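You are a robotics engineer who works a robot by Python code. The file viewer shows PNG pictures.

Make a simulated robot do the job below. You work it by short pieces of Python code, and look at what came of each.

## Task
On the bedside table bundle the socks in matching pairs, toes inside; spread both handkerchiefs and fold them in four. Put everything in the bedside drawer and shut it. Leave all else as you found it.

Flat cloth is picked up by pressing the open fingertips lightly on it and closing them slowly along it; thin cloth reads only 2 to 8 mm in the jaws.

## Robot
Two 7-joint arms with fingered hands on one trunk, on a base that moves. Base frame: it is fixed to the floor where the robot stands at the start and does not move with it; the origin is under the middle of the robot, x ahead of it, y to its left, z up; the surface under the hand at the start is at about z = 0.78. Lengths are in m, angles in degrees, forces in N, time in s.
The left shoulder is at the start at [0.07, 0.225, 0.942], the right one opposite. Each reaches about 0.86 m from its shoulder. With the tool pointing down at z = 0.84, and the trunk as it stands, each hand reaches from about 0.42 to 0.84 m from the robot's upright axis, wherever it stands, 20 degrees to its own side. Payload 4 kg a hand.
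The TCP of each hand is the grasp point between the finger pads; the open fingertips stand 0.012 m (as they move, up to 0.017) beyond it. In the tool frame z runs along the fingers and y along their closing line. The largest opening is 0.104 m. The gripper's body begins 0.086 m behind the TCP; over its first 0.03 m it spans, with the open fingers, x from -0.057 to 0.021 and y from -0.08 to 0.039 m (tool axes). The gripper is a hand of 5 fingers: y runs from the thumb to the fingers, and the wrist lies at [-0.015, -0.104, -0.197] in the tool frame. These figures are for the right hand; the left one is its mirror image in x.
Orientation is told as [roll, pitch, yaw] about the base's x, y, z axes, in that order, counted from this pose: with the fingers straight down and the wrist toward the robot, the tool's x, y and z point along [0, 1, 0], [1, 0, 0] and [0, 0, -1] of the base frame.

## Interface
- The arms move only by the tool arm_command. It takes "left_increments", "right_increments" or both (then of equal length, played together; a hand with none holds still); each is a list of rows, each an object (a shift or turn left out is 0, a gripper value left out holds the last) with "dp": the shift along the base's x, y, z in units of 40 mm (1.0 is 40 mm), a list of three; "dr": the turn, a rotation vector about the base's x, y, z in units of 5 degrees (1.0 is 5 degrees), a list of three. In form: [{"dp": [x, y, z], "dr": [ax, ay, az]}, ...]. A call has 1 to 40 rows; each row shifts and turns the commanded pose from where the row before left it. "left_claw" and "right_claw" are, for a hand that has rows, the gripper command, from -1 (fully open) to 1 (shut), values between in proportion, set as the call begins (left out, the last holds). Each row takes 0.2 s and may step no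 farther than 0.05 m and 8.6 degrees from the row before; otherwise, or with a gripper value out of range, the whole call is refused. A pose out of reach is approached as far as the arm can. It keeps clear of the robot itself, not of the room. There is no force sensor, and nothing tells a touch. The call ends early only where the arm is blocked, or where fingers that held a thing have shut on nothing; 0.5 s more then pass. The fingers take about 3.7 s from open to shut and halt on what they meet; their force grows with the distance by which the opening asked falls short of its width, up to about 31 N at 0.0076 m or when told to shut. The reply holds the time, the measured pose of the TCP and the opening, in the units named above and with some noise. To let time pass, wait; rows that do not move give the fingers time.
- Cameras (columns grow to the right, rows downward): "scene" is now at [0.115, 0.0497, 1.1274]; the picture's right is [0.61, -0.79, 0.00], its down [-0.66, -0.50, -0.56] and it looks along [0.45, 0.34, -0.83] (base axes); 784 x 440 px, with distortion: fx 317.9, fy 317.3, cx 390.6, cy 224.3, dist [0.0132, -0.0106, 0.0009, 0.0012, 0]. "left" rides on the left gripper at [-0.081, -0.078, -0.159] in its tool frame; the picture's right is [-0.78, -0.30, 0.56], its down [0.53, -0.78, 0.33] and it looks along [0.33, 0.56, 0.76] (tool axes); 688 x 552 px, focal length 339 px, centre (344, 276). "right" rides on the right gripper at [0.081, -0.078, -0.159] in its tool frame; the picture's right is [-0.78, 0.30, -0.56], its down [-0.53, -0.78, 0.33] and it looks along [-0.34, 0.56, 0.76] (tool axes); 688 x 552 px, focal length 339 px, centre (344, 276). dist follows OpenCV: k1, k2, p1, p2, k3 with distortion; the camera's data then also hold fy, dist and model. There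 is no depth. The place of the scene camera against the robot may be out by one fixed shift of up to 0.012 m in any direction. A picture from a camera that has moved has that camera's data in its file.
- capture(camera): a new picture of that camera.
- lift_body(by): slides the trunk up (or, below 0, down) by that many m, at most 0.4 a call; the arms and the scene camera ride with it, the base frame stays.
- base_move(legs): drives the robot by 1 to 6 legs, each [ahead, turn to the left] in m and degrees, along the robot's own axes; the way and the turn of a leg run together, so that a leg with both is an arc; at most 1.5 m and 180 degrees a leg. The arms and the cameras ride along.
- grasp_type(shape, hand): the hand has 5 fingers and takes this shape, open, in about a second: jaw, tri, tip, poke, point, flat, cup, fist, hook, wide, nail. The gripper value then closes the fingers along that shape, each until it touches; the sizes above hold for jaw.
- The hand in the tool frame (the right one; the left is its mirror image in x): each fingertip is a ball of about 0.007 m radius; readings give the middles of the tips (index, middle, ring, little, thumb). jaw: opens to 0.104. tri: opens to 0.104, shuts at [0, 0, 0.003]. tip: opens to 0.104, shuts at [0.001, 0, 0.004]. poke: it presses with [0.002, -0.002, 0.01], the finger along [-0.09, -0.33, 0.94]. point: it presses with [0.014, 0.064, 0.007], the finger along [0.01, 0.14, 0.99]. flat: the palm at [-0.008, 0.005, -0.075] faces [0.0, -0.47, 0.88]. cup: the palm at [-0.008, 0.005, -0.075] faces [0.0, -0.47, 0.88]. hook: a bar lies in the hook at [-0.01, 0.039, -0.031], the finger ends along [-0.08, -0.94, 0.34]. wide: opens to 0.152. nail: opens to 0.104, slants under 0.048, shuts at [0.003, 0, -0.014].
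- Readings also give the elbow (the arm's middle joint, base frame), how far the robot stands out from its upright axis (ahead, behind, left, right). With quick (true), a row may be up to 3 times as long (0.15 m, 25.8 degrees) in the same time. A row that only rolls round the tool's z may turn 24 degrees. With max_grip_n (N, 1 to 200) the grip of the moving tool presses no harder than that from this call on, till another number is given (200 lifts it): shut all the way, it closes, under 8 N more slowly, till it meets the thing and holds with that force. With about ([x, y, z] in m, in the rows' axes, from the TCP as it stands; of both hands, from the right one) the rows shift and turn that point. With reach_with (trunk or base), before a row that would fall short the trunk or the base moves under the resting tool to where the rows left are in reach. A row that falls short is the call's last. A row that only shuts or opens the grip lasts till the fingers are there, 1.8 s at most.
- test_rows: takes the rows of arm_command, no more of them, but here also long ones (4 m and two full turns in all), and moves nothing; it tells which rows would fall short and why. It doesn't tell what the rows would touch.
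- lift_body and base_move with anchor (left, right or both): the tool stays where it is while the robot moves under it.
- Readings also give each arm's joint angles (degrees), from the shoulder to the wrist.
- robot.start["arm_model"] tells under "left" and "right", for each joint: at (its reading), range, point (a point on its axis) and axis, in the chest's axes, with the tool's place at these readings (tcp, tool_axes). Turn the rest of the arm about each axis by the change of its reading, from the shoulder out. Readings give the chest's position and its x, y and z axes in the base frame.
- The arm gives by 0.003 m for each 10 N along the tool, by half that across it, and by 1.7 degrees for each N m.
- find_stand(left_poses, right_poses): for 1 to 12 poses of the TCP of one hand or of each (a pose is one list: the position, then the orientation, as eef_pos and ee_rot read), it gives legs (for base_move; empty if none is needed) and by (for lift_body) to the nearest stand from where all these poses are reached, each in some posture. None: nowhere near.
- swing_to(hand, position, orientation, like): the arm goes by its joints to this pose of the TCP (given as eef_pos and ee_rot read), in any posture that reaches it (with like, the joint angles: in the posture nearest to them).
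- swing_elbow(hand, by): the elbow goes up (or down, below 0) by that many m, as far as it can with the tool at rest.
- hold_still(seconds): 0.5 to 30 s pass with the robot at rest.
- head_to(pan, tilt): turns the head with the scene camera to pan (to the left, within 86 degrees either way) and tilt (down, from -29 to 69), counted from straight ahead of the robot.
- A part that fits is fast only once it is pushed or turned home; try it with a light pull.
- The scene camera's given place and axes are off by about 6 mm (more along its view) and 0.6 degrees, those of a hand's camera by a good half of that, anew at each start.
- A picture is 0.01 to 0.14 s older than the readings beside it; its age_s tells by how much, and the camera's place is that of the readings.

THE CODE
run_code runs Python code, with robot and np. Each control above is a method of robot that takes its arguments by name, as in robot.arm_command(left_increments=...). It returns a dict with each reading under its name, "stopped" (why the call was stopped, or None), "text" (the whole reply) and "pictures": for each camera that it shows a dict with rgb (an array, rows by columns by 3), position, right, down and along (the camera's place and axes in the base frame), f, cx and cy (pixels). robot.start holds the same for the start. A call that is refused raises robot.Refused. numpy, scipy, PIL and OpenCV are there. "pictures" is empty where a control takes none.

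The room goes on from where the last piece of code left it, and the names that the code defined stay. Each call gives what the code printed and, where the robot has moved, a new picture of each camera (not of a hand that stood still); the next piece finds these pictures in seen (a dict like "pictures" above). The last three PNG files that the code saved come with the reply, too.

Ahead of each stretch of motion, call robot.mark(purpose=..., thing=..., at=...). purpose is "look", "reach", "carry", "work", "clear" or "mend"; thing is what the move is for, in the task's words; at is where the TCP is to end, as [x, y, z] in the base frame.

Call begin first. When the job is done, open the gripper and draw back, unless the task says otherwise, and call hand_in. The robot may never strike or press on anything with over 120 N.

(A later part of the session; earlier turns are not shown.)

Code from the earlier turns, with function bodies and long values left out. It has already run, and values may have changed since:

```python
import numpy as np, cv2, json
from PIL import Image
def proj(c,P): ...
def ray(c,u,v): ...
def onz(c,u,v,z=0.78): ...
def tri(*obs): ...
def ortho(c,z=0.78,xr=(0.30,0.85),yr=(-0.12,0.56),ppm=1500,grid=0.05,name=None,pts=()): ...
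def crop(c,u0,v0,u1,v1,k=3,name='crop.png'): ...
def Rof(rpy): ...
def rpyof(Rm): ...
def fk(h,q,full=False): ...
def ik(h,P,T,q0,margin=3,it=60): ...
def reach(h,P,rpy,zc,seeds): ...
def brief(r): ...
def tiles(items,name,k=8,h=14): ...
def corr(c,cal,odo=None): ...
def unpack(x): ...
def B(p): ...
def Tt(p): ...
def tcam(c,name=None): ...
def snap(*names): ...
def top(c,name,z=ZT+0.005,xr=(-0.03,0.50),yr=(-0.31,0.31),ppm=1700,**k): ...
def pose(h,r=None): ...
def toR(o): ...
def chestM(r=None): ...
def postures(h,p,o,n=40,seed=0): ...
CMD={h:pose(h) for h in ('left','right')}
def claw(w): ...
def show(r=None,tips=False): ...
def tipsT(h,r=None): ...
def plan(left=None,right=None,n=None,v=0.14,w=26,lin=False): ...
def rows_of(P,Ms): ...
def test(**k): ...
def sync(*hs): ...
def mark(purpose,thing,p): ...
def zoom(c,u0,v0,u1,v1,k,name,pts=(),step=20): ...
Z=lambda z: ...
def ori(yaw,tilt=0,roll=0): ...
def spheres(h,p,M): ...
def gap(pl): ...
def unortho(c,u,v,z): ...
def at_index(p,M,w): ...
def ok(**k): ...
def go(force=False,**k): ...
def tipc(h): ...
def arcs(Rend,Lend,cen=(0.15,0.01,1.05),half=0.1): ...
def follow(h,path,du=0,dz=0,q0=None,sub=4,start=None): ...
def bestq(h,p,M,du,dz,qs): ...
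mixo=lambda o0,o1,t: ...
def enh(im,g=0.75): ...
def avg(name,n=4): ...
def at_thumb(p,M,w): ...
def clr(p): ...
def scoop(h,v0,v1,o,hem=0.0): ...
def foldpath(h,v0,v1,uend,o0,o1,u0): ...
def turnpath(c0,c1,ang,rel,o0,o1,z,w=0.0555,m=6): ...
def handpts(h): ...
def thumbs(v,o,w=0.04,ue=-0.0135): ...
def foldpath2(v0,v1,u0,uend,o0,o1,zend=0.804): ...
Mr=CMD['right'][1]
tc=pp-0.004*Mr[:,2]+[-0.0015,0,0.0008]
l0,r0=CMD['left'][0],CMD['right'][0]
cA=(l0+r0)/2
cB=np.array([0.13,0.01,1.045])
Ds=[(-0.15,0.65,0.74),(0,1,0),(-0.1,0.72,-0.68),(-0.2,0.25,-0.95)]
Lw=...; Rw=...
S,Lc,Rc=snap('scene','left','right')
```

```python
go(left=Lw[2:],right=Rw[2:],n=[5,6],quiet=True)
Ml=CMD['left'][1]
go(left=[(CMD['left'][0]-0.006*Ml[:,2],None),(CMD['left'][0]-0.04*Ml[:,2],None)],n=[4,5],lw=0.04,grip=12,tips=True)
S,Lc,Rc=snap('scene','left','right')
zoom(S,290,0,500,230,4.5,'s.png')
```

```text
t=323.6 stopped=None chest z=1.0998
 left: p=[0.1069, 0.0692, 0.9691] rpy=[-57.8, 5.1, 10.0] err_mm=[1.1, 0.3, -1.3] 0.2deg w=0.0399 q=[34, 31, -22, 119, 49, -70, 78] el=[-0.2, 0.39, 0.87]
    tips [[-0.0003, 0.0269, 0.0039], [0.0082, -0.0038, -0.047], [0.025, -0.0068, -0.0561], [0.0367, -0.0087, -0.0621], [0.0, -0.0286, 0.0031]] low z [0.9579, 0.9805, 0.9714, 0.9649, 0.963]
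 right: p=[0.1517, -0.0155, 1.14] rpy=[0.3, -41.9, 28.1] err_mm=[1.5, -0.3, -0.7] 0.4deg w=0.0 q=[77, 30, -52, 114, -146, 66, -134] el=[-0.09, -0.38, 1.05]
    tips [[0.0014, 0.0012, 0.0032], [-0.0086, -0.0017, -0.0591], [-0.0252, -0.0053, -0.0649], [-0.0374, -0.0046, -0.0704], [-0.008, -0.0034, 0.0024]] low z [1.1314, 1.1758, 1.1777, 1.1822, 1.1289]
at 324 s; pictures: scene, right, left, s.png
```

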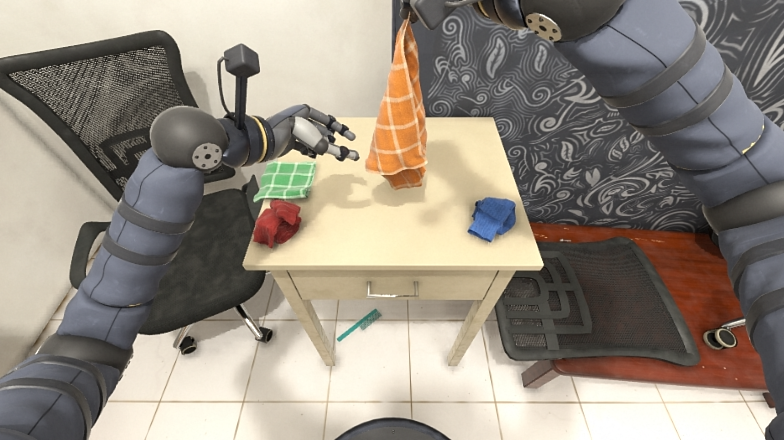

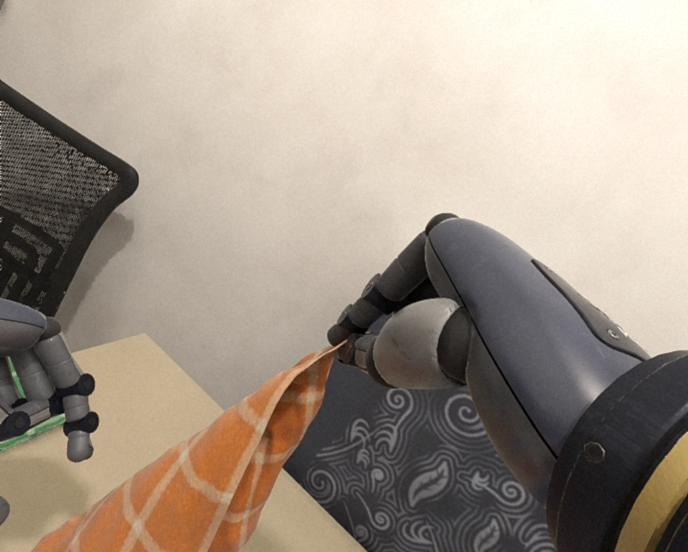

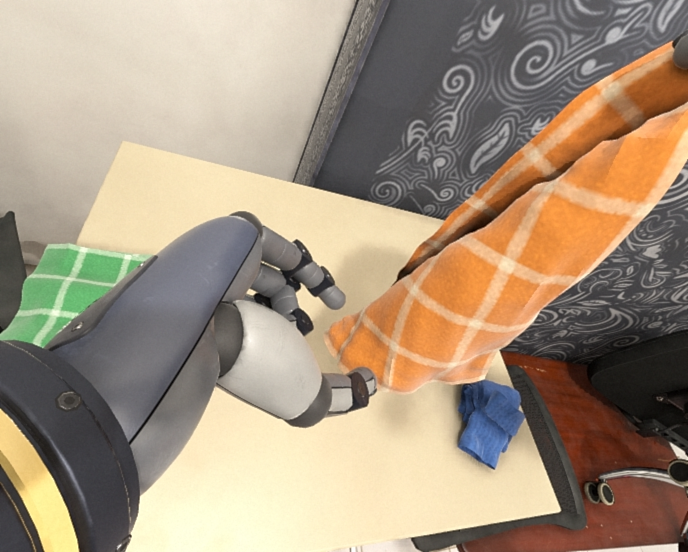

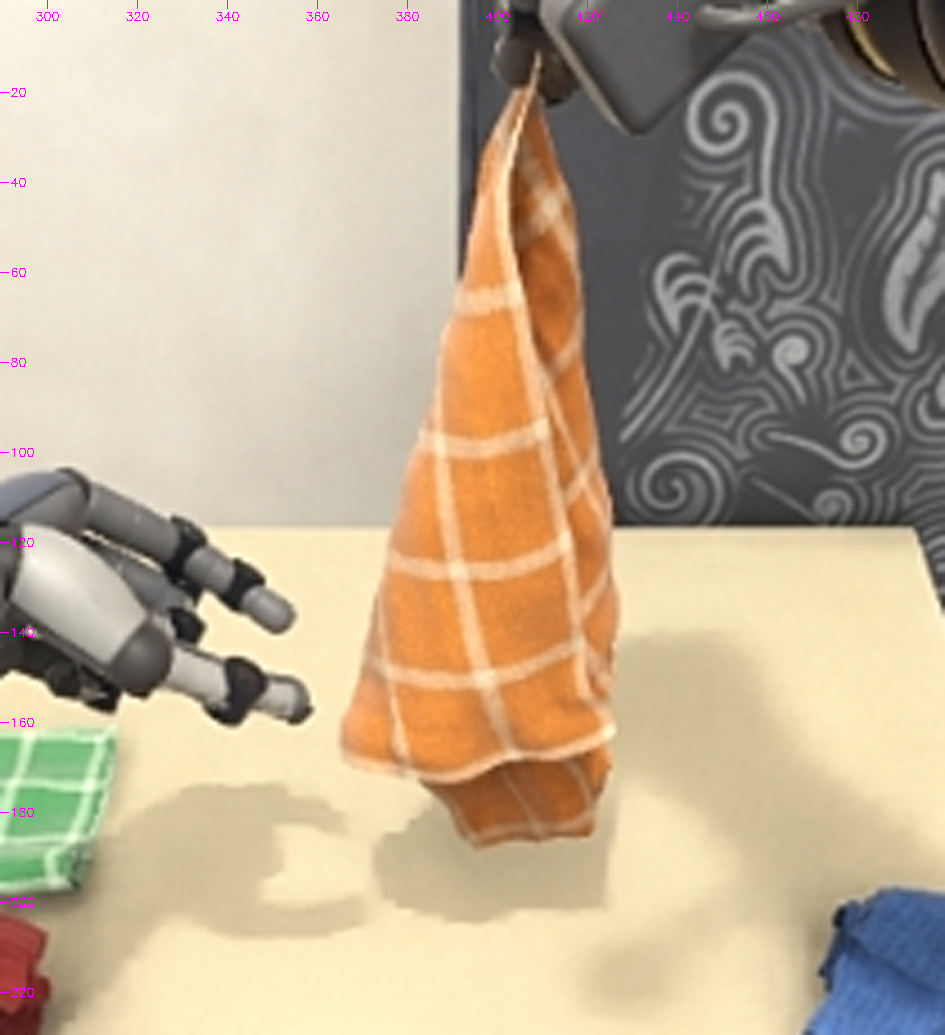

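```python
for o in [(-55,0,55),(-50,10,50),(-45,10,45),(-40,15,45),(-60,10,35)]:
    for p_ in [(0.17,-0.02,1.14),(0.2,-0.05,1.14)]:
        print(o,p_,ok(right=[(p_,ori(*o))],n=[14]))
for o in [(60,-5,-60),(45,-5,-60),(75,-5,-60)]:
    print('L',o,ok(left=[((0.12,0.03,0.93),ori(*o))],n=[12])[:2])
```

```text
(-55, 0, 55) (0.17, -0.02, 1.14) (True, 'every row is in reach', np.float64(0.125))
(-55, 0, 55) (0.2, -0.05, 1.14) (True, 'every row is in reach', np.float64(0.131))
(-50, 10, 50) (0.17, -0.02, 1.14) (True, 'every row is in reach', np.float64(0.119))
(-50, 10, 50) (0.2, -0.05, 1.14) (True, 'every row is in reach', np.float64(0.127))
(-45, 10, 45) (0.17, -0.02, 1.14) (True, 'every row is in reach', np.float64(0.121))
(-45, 10, 45) (0.2, -0.05, 1.14) (True, 'every row is in reach', np.float64(0.128))
(-40, 15, 45) (0.17, -0.02, 1.14) (True, 'every row is in reach', np.float64(0.122))
(-40, 15, 45) (0.2, -0.05, 1.14) (True, 'every row is in reach', np.float64(0.13))
(-60, 10, 35) (0.17, -0.02, 1.14) (True, 'every row is in reach', np.float64(0.097))
(-60, 10, 35) (0.2, -0.05, 1.14) (True, 'every row is in reach', np.float64(0.106))
L (60, -5, -60) (True, 'every row is in reach')
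L (45, -5, -60) (True, 'every row is in reach')
L (75, -5, -60) (True, 'every row is in reach')
at 327 s; pictures: scene
```

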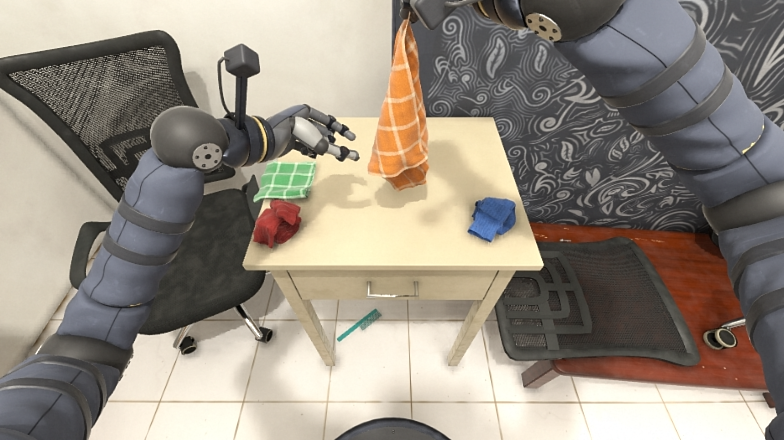

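```python
mark('reach','orange handkerchief: second corner',(0.14,0.0,0.92))
go(right=[((0.19,-0.04,1.14),ori(-55,0,55))],left=[((0.085,0.07,0.95),ori(28,-5,-60))],n=[16],grip=7,tips=True)
import time; time.sleep(1.0)
S,Lc,Rc=snap('scene','left','right')
zoom(S,300,0,510,230,4.5,'s.png')
```

```text
t=331.0 stopped=None chest z=1.1008
 left: p=[0.0864, 0.0699, 0.949] rpy=[-59.9, 5.1, 28.1] err_mm=[1.4, -0.1, -1.0] 0.2deg w=0.0399 q=[25, 26, -25, 131, 21, -77, 98] el=[-0.23, 0.36, 0.84]
    tips [[-0.0003, 0.0269, 0.0039], [0.0082, -0.0038, -0.047], [0.025, -0.0068, -0.0561], [0.0367, -0.0087, -0.0621], [0.0, -0.0286, 0.0031]] low z [0.9379, 0.9587, 0.9491, 0.9422, 0.943]
 right: p=[0.1918, -0.0401, 1.139] rpy=[54.8, -0.0, -54.9] err_mm=[1.8, -0.1, -1.0] 0.2deg w=0.0 q=[89, 20, -63, 102, -150, 102, -46] el=[-0.06, -0.33, 1.1]
    tips [[0.0048, -0.0006, 0.003], [-0.0086, -0.0017, -0.0591], [-0.0252, -0.0053, -0.0649], [-0.0374, -0.0046, -0.0704], [-0.0075, -0.0032, 0.0035]] low z [1.1342, 1.159, 1.1488, 1.142, 1.1239]
at 332 s; pictures: scene, right, left, s.png
```

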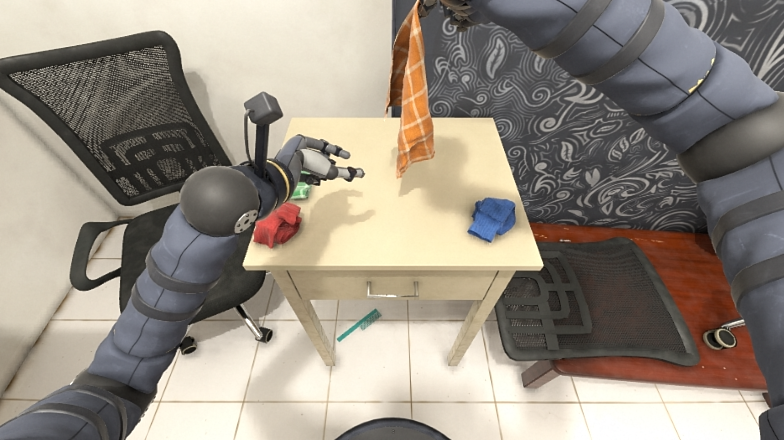

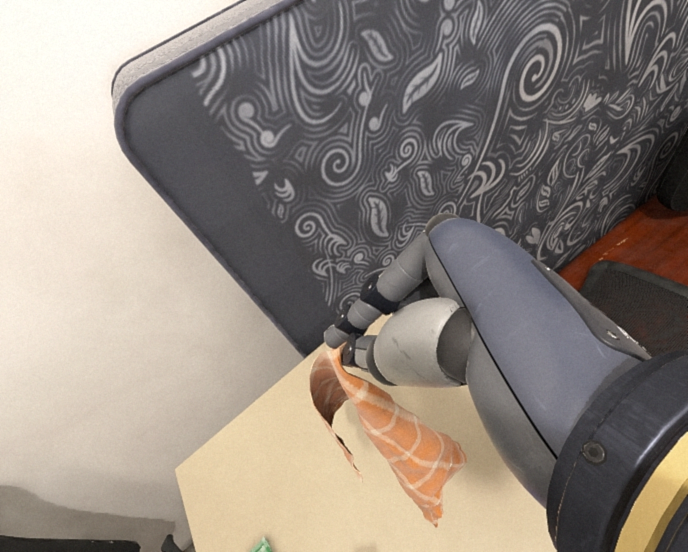

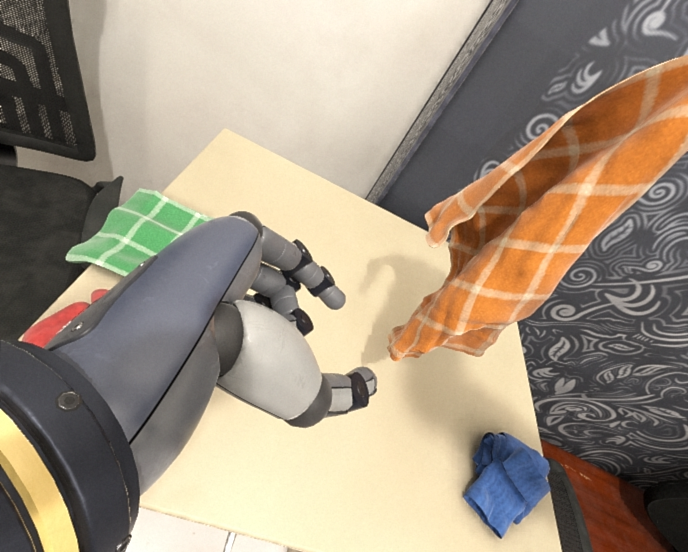

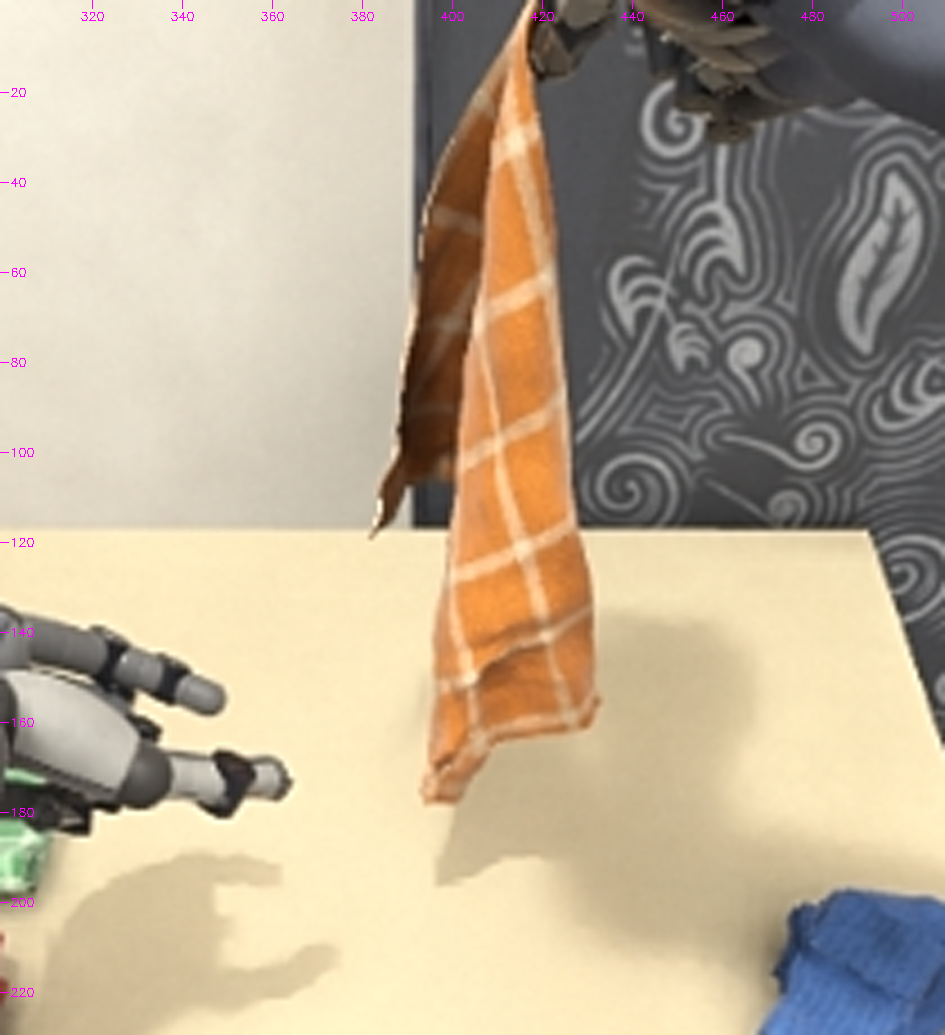

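```python
zoom(Lc,400,160,520,290,8,'l.png',step=10);zoom(Rc,295,330,420,500,6,'r.png',step=10);zoom(S,370,70,420,130,15,'s.png',step=10)
print(tri((S,382,119),(Lc,432,247),(Rc,360,476)))
```

```text
(array([0.19448411, 0.01735415, 0.95630631]), [0.0026, 0.0021, 0.0015])
at 332 s; pictures: l.png, r.png, s.png
```

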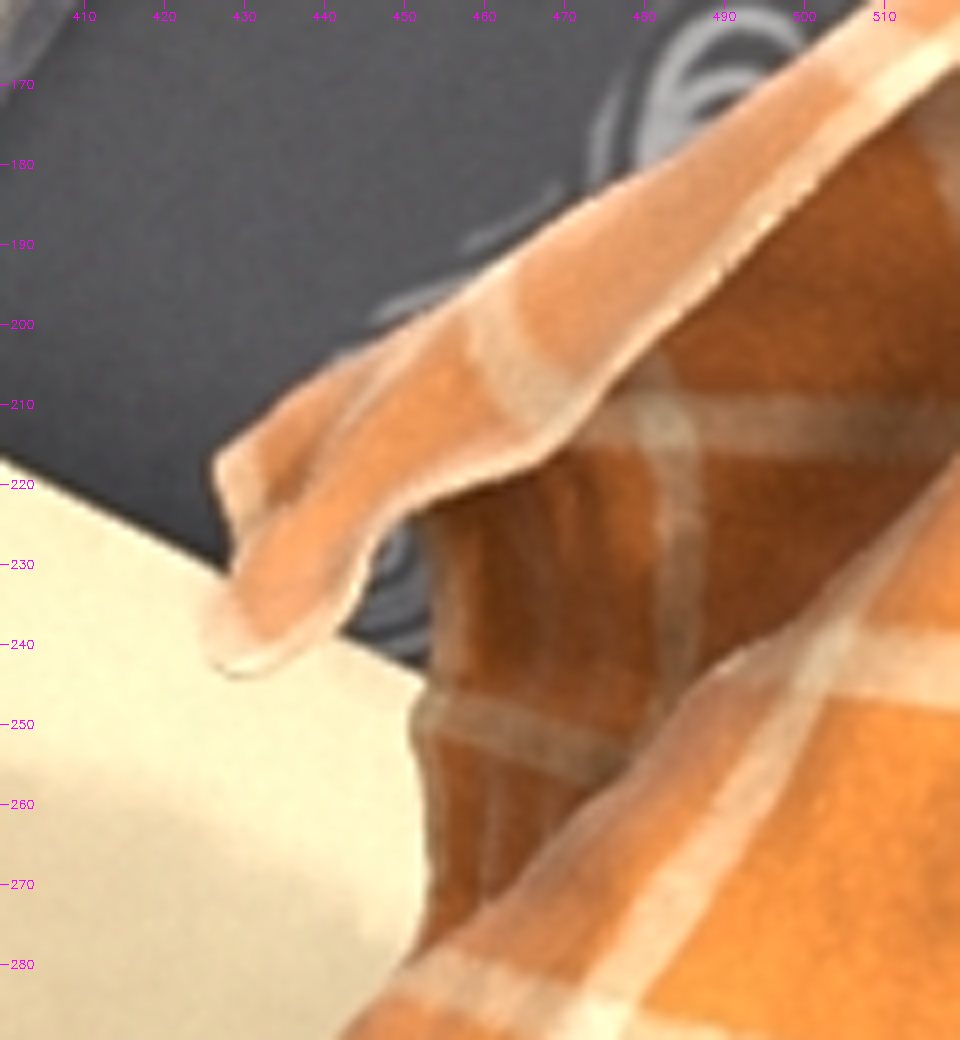

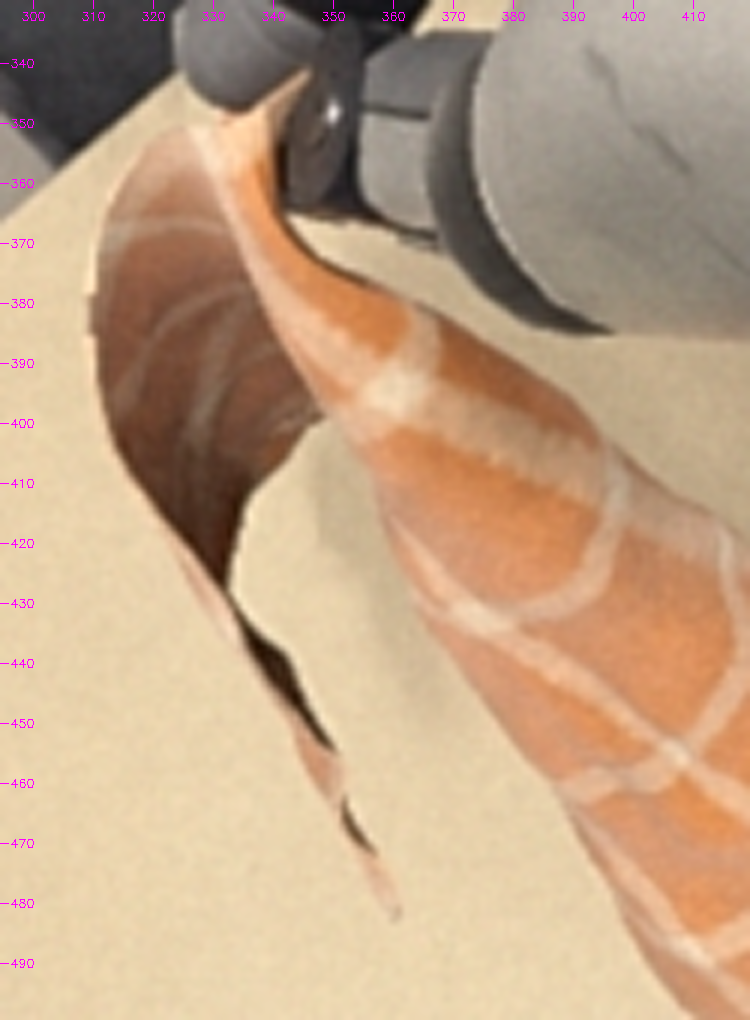

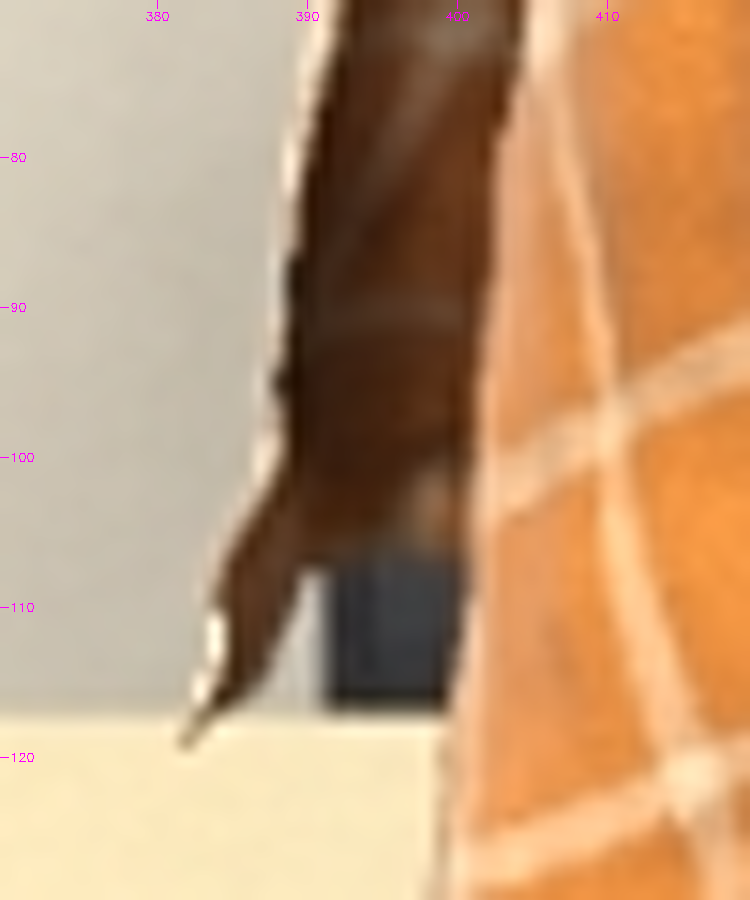

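```python
tipB=tri((S,381.7,119.3),(Lc,427,243),(Rc,361,483));print(tipB)
print('side1',tri((S,387.5,100),(Lc,468,216)),'side0',tri((S,383.5,111),(Lc,447,226)),'bottom',tri((Lc,427,218),(Rc,334,434)),tri((Lc,427,218),(S,388,113)))
for y_ in (75,65,55):
    Ml=ori(y_,-5,-65); t_=tipB[0]+[0.018,-0.005,0.004]
    print(y_,Ml[:,2].round(2),ok(left=[(t_-0.06*Ml[:,2],Ml),(t_-0.004*Ml[:,2],Ml)],n=[8,6]))
```

```text
(array([0.19147421, 0.02044524, 0.95757994]), [0.0016, 0.0023, 0.0024])
side1 (array([0.20027481, 0.0095366 , 0.99056696]), [0.0008, 0.0008]) side0 (array([0.1980974 , 0.01676463, 0.97349351]), [0.0015, 0.0015]) bottom (array([0.24753096, 0.01454717, 0.94334613]), [0.0011, 0.0011]) (array([0.2556563 , 0.00927036, 0.93414656]), [0.0029, 0.0029])
75 [ 0.87 -0.27 -0.42] (True, 'every row is in reach', np.float64(0.013))
65 [ 0.81 -0.42 -0.42] (True, 'every row is in reach', np.float64(0.03))
55 [ 0.72 -0.55 -0.42] (True, 'every row is in reach', np.float64(0.048))
at 335 s; pictures: scene
```

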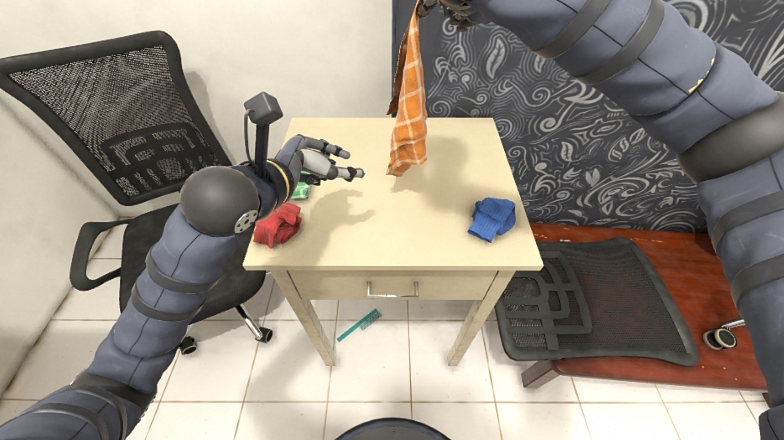

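```python
S,Lc,Rc=snap('scene','left','right')
time.sleep(1.0)
S2,Lc2,Rc2=snap('scene','left','right')
print(np.abs(Lc2['rgb'][150:370,380:560].astype(float)-Lc['rgb'][150:370,380:560]).mean())
Image.fromarray(np.hstack([zoom(Lc,370,150,560,380,3,None),zoom(Lc2,370,150,560,380,3,None)])).save('l.png')
Image.fromarray(np.hstack([zoom(Rc,290,320,480,552,3,None),zoom(Rc2,290,320,480,552,3,None)])).save('r.png')
Image.fromarray(np.hstack([zoom(S,360,60,450,190,6,None),zoom(S2,360,60,450,190,6,None)])).save('s.png')
```

```text
22.519856902356903
at 336 s; pictures: l.png, r.png, s.png
```

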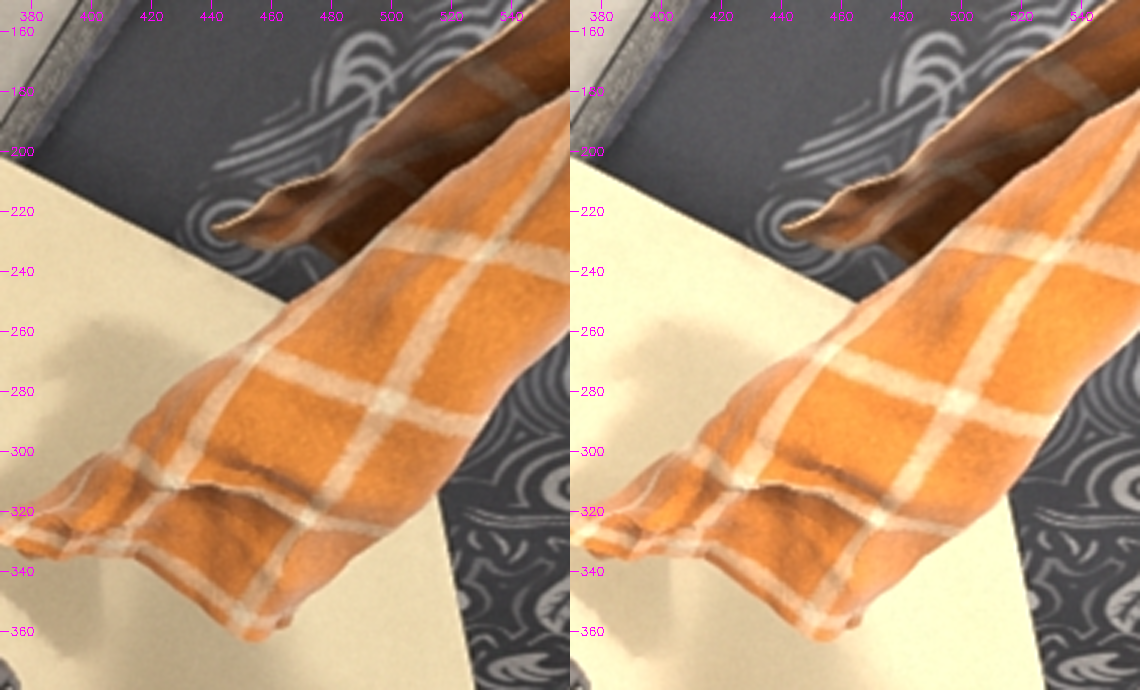

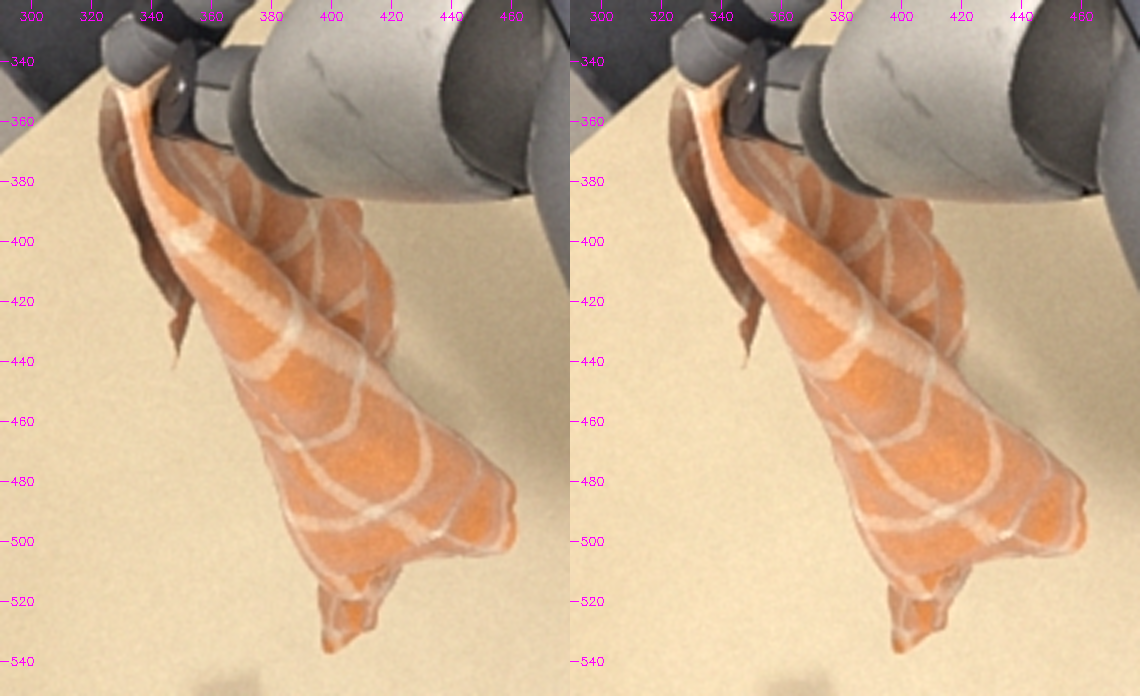

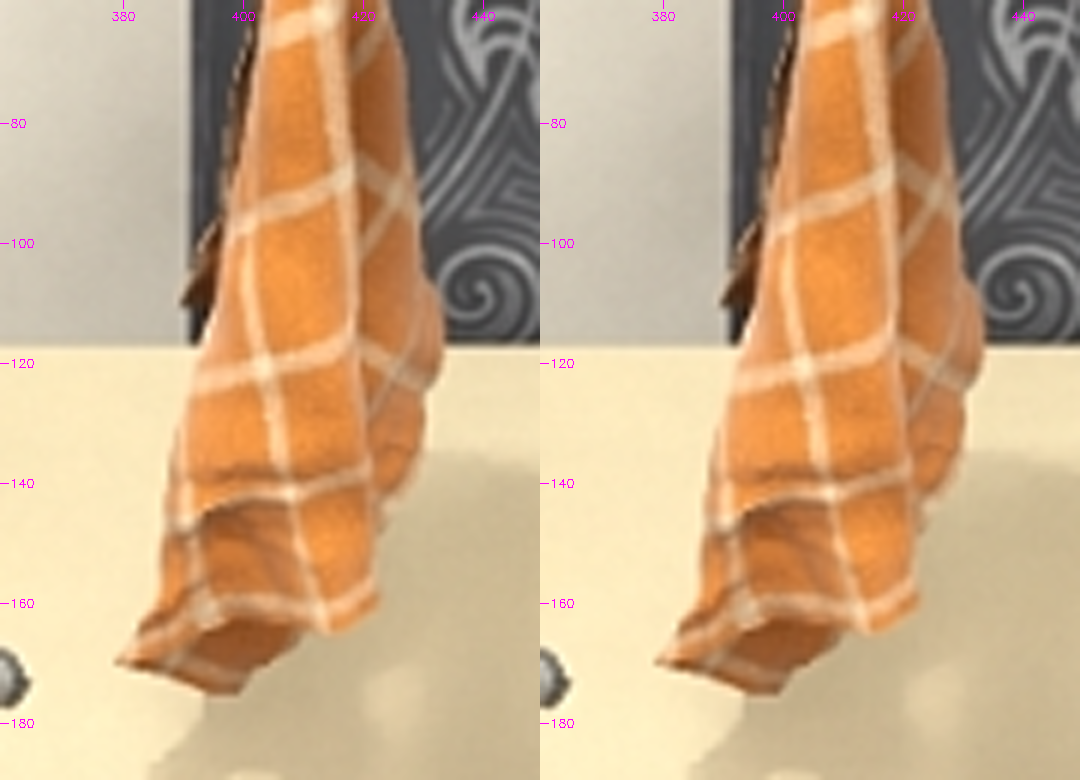

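```python
S,Lc,Rc=S2,Lc2,Rc2
tipB=tri((S,389.5,110),(Lc,440,226),(Rc,348,442));print(tipB)
print('side1',tri((S,397,94),(Lc,483,205)),'bot',tri((Lc,468,232),(Rc,353,420)))
print('lobe',tri((S,396,96),(Lc,499,228),(Rc,368,444)),tri((S,391,123),(Lc,456,267),(Rc,380,468)),tri((S,379,169),(Lc,364,328),(Rc,398,536)))
zoom(Lc,425,175,515,255,10,'l.png',step=10);zoom(Rc,325,385,385,450,12,'r.png',step=10)
```

```text
(array([0.22731214, 0.0070726 , 0.95451331]), [0.0011, 0.0007, 0.0005])
side1 (array([ 0.22499991, -0.00694035,  0.98965829]), [0.0011, 0.0011]) bot (array([ 0.23265236, -0.01348771,  0.96211315]), [0.0052, 0.0052])
lobe (array([ 0.19250675, -0.0079449 ,  1.00083419]), [0.0039, 0.004, 0.0019]) (array([ 0.18439337, -0.00146007,  0.95714322]), [0.0049, 0.0046, 0.0033]) (array([0.15615932, 0.02757633, 0.87143638]), [0.002, 0.0018, 0.0006])
at 336 s; pictures: l.png, r.png
```

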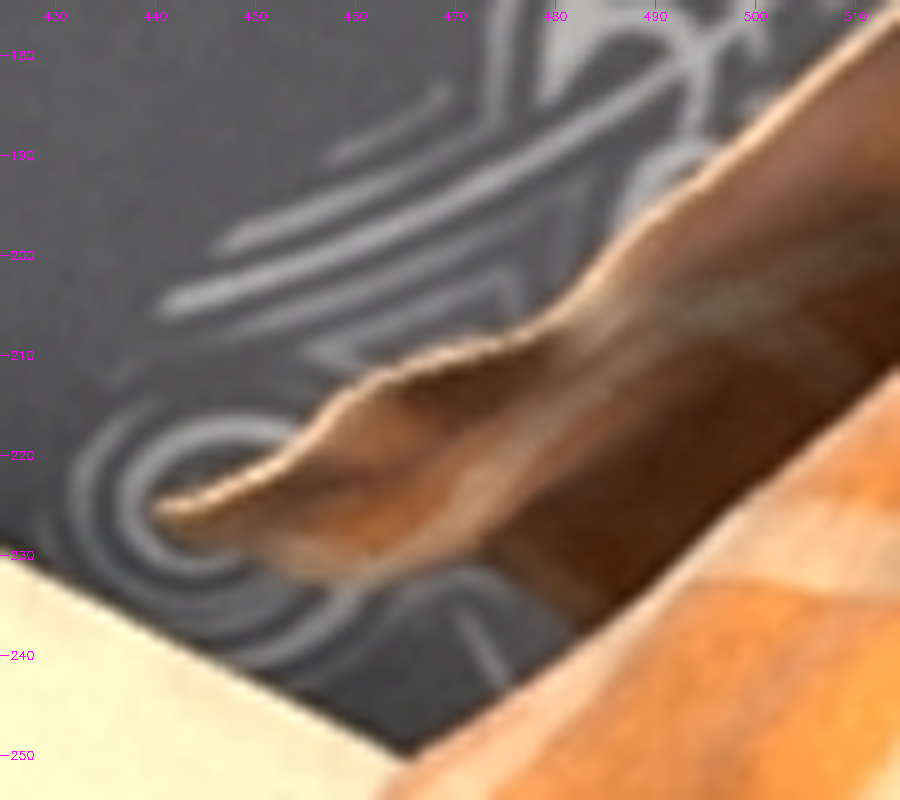

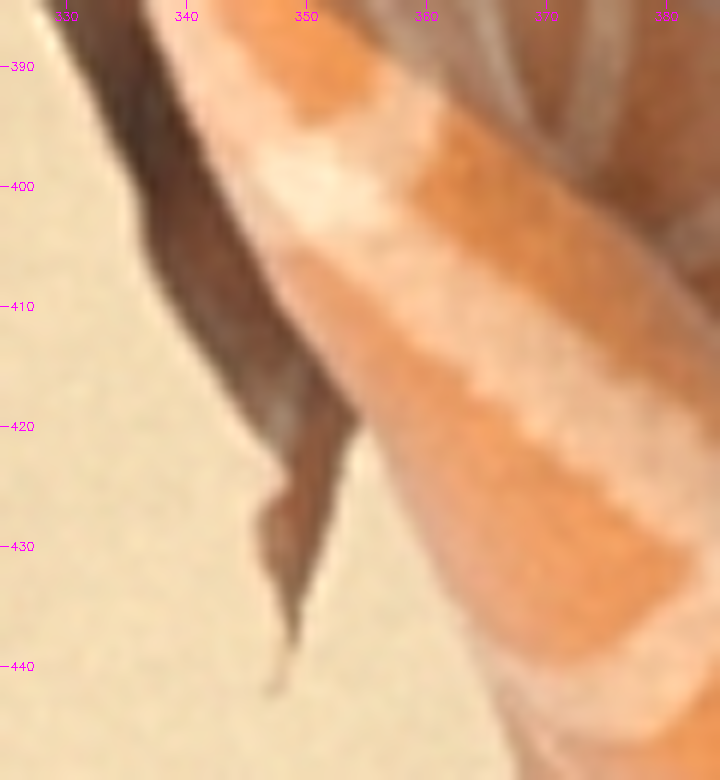

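```python
t0=tipB[0]; e1=np.array([-0.06,-0.37,0.93]); e1/=np.linalg.norm(e1)
o,d=ray(Lc,470,229); ts=np.linspace(0.2,0.6,801); P=o+ts[:,None]*d; dist=np.linalg.norm(P-t0,axis=1)
for i in np.where(np.diff(np.sign(dist-0.038))!=0)[0]: print(P[i].round(4),((P[i]-t0)/0.038).round(2),((P[i]-t0)@e1/0.038).round(2),proj(Rc,P[i]),proj(S,P[i]))
e2=(P[np.where(np.diff(np.sign(dist-0.038))!=0)[0][-1]]-t0)/0.038
pp=t0+0.016*(e1+e2); print(pp,np.cross(e1,e2))
Ml=ori(28,-8,-65); tc=pp-0.004*Ml[:,2]+[-0.0013,0,0.001]
print(ok(left=[(tc-0.05*Ml[:,2],Ml),(tc,Ml)],n=[8,6]))
go(left=[(tc-0.045*Ml[:,2],Ml)],n=[8],lw=0.034)
S,Lc,Rc=snap('scene','left','right')
zoom(Lc,290,220,520,420,4,'l.png',pts=[t0,pp]);zoom(Rc,270,370,430,540,5,'r.png',pts=[t0,pp])
```

```text
[ 2.006e-01 -1.000e-04  9.807e-01] [-0.7  -0.19  0.69] 0.75 [362.05968072 451.45852242] [393.07735252 105.63319767]
[ 0.246  -0.026   0.9544] [ 0.49 -0.87 -0.  ] 0.29 [361.81462757 404.54595323] [406.4327192  104.84072611]
[ 0.23423003 -0.01274648  0.96930572] [0.80773155 0.45634353 0.23366774]
(True, 'every row is in reach', np.float64(0.052))
t=337.6 stopped=None chest z=1.1003
 left: p=[0.2165, 0.0274, 0.9894] rpy=[-64.7, 8.2, 28.2] err_mm=[1.9, -0.4, -1.4] 0.4deg w=0.0347 q=[43, 14, -27, 103, 24, -69, 94] el=[-0.14, 0.3, 0.88]
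 right: p=[0.1916, -0.0402, 1.1391] rpy=[54.8, -0.1, -54.8] err_mm=[1.6, -0.2, -0.9] 0.3deg w=0.0 q=[89, 20, -63, 102, -150, 102, -46] el=[-0.06, -0.33, 1.1]
at 338 s; pictures: scene, left, l.png, r.png
```

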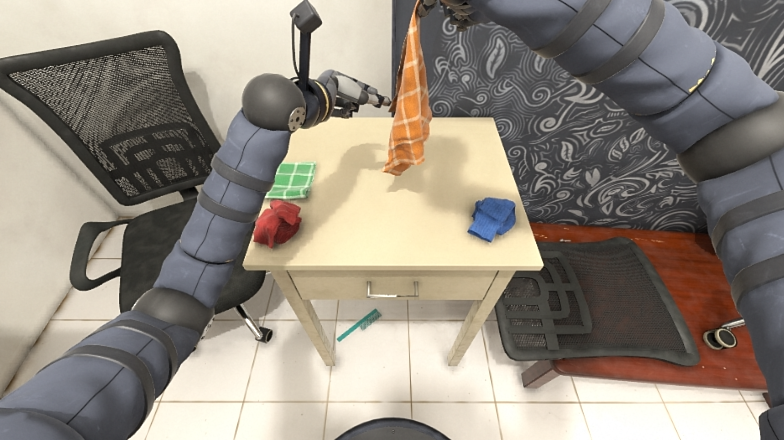

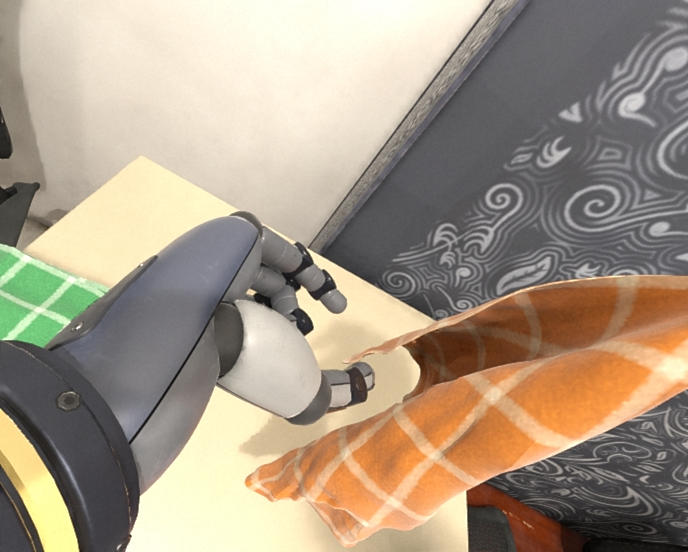

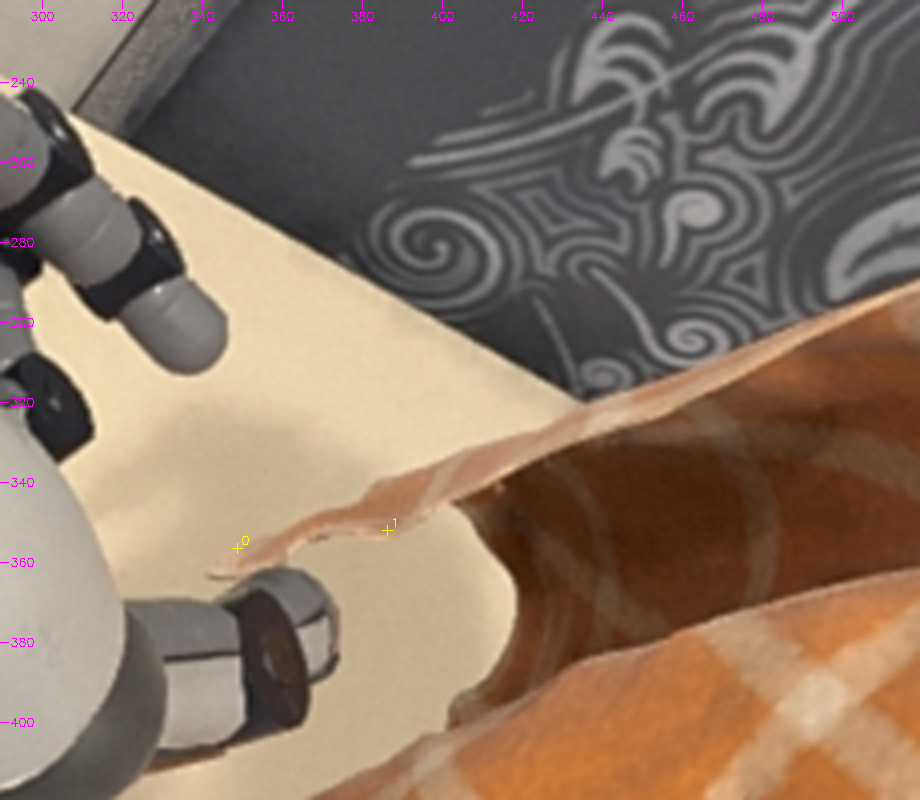

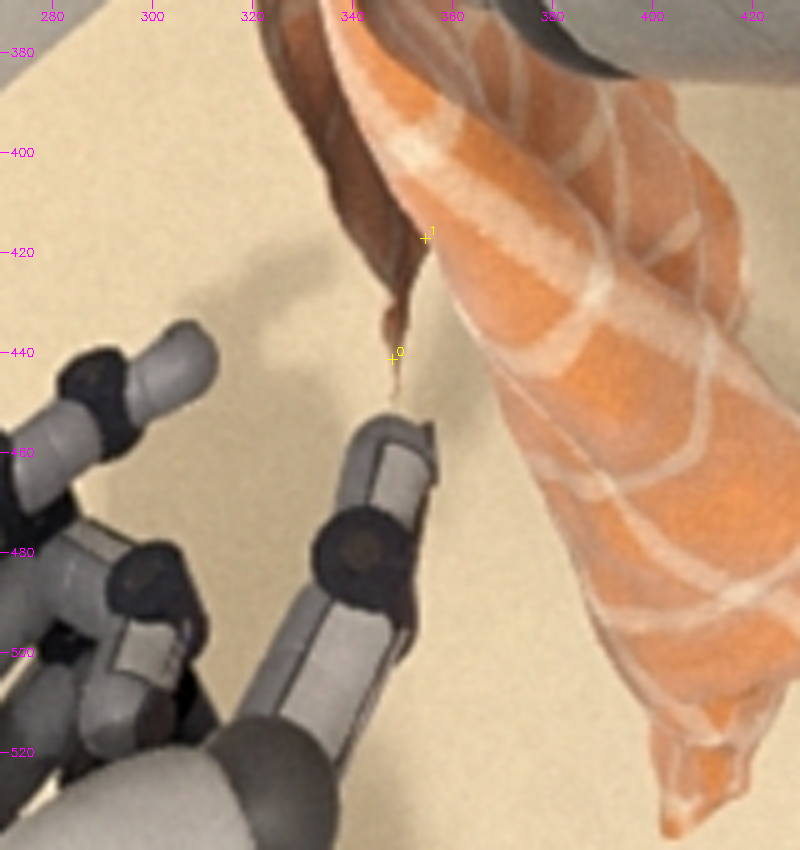

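```python
t1,e=tri((Lc,341,363),(Rc,348,451));print(t1,e,t1-t0)
pp2=pp+(t1-t0); tc=pp2-0.004*Ml[:,2]+[-0.0015,0,0.0012]
print('tip in tool frame at target',Ml.T@(t1-tc))
go(left=[(tc-0.028*Ml[:,2]-0.004*Ml[:,1],Ml),(tc,Ml)],n=[3,3],tips=True)
S,Lc,Rc=snap('scene','left','right')
zoom(Lc,270,230,500,430,4,'l.png',pts=[t1,pp2]);zoom(Rc,270,350,430,520,5,'r.png',pts=[t1,pp2])
```

```text
[0.2198878  0.01226705 0.95542102] [0.0001, 0.0001] [-0.00742434  0.00519445  0.00090771]
tip in tool frame at target [ 0.0222532   0.0067025  -0.00773789]
t=339.6 stopped=None chest z=1.1007
 left: p=[0.2253, -0.0042, 0.9713] rpy=[-64.7, 8.1, 28.2] err_mm=[1.5, 0.1, -1.8] 0.3deg w=0.0347 q=[44, 13, -33, 99, 20, -65, 99] el=[-0.14, 0.29, 0.88]
    tips [[0.0, 0.0235, 0.004], [0.0082, -0.0038, -0.047], [0.0246, -0.0066, -0.0555], [0.036, -0.0082, -0.0623], [-0.0001, -0.0251, 0.0029]] low z [0.9593, 0.9774, 0.9667, 0.9596, 0.9667]
 right: p=[0.1917, -0.0402, 1.1389] rpy=[54.8, -0.1, -54.8] err_mm=[1.7, -0.2, -1.1] 0.3deg w=0.0 q=[89, 20, -63, 102, -150, 102, -46] el=[-0.06, -0.33, 1.1]
    tips [[0.0048, -0.0006, 0.003], [-0.0086, -0.0017, -0.0591], [-0.0252, -0.0053, -0.0649], [-0.0374, -0.0046, -0.0704], [-0.0075, -0.0032, 0.0035]] low z [1.1341, 1.1589, 1.1487, 1.1419, 1.1237]
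at 340 s; pictures: scene, left, l.png, r.png
```

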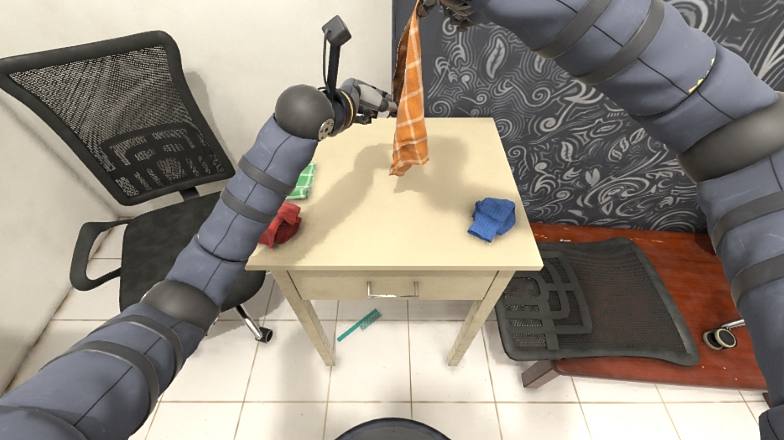

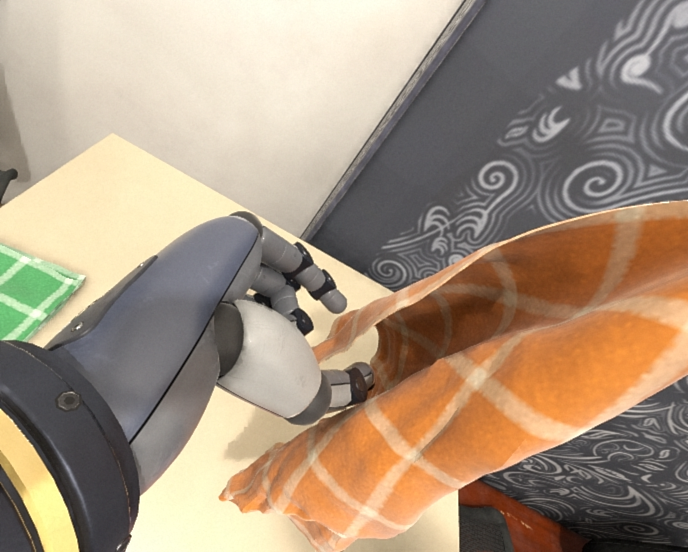

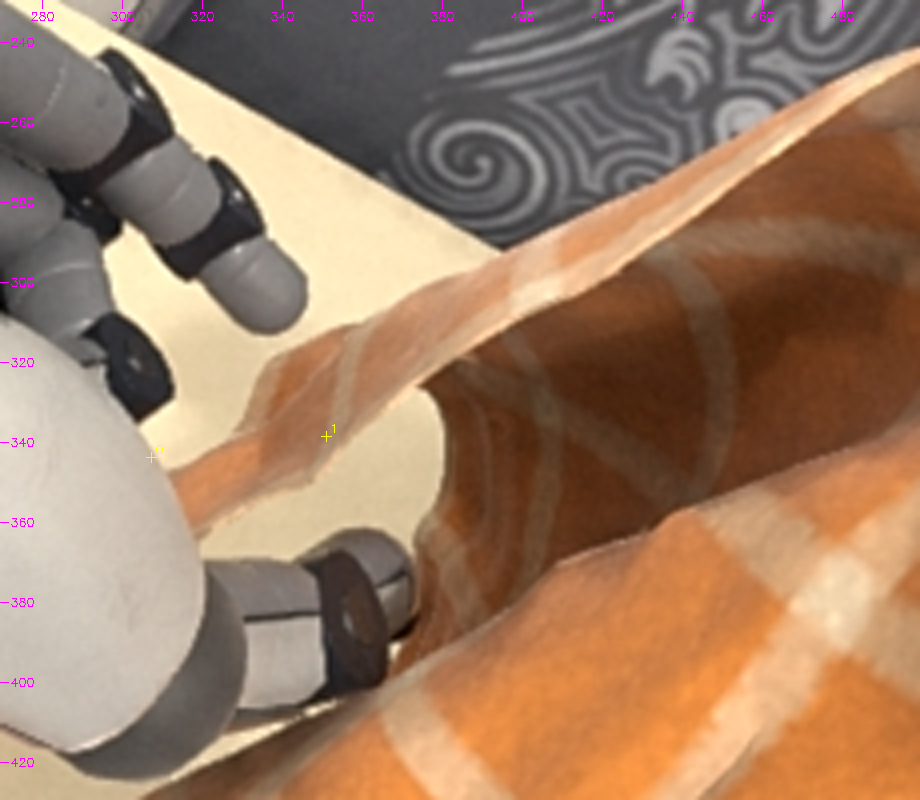

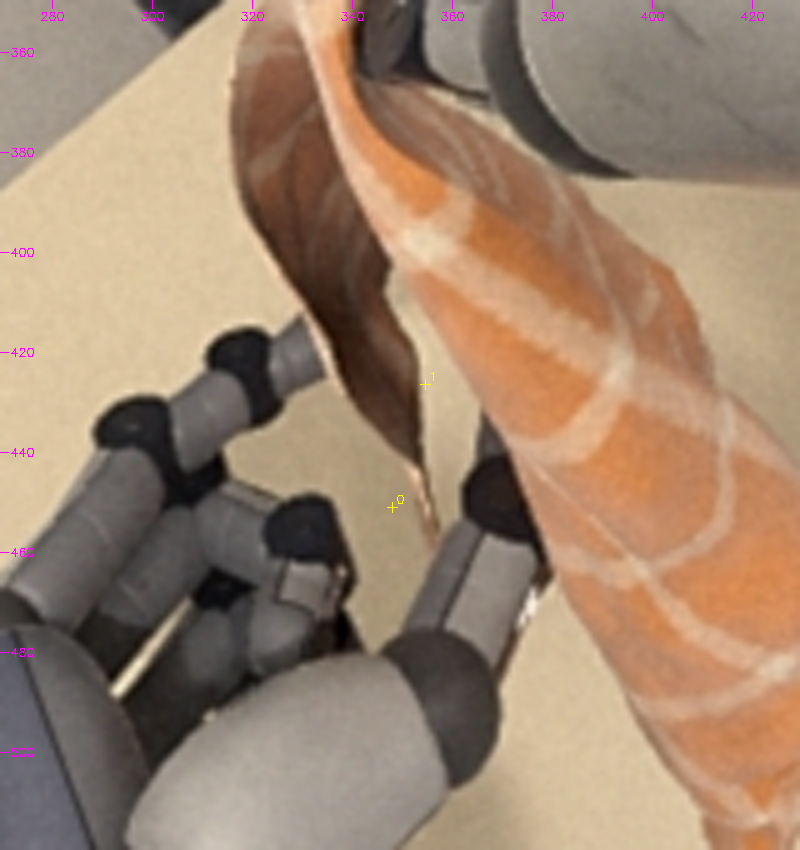

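```python
go(left=[(tc-0.005*Ml[:,2],Ml)],n=[7],lw=0,grip=8,tips=True)
S,Lc,Rc=snap('scene','left','right')
zoom(Lc,270,230,500,430,4,'l.png');zoom(Rc,270,350,430,520,5,'r.png')
print(np.linalg.norm(tipc('left')-tipc('right')))
```

```text
t=344.6 stopped=None chest z=1.1007
 left: p=[0.2235, -0.0008, 0.9736] rpy=[-64.8, 8.1, 28.2] err_mm=[1.5, -0.7, -1.6] 0.3deg w=0.0 q=[44, 14, -33, 100, 21, -65, 99] el=[-0.14, 0.29, 0.88]
    tips [[-0.0008, 0.0055, 0.0039], [0.0077, -0.0016, -0.059], [0.0255, -0.0058, -0.0657], [0.0372, -0.0058, -0.0702], [0.0016, -0.0091, 0.0044]] low z [0.9649, 0.9848, 0.9723, 0.9637, 0.9646]
 right: p=[0.1917, -0.0404, 1.139] rpy=[54.8, -0.1, -54.8] err_mm=[1.7, -0.4, -1.0] 0.3deg w=0.0 q=[89, 20, -63, 102, -150, 102, -46] el=[-0.06, -0.33, 1.1]
    tips [[0.0048, -0.0006, 0.003], [-0.0086, -0.0017, -0.0591], [-0.0252, -0.0053, -0.0649], [-0.0374, -0.0046, -0.0704], [-0.0075, -0.0032, 0.0035]] low z [1.1342, 1.159, 1.1488, 1.142, 1.1238]
0.17041456652004702
at 345 s; pictures: scene, left, l.png, r.png
```

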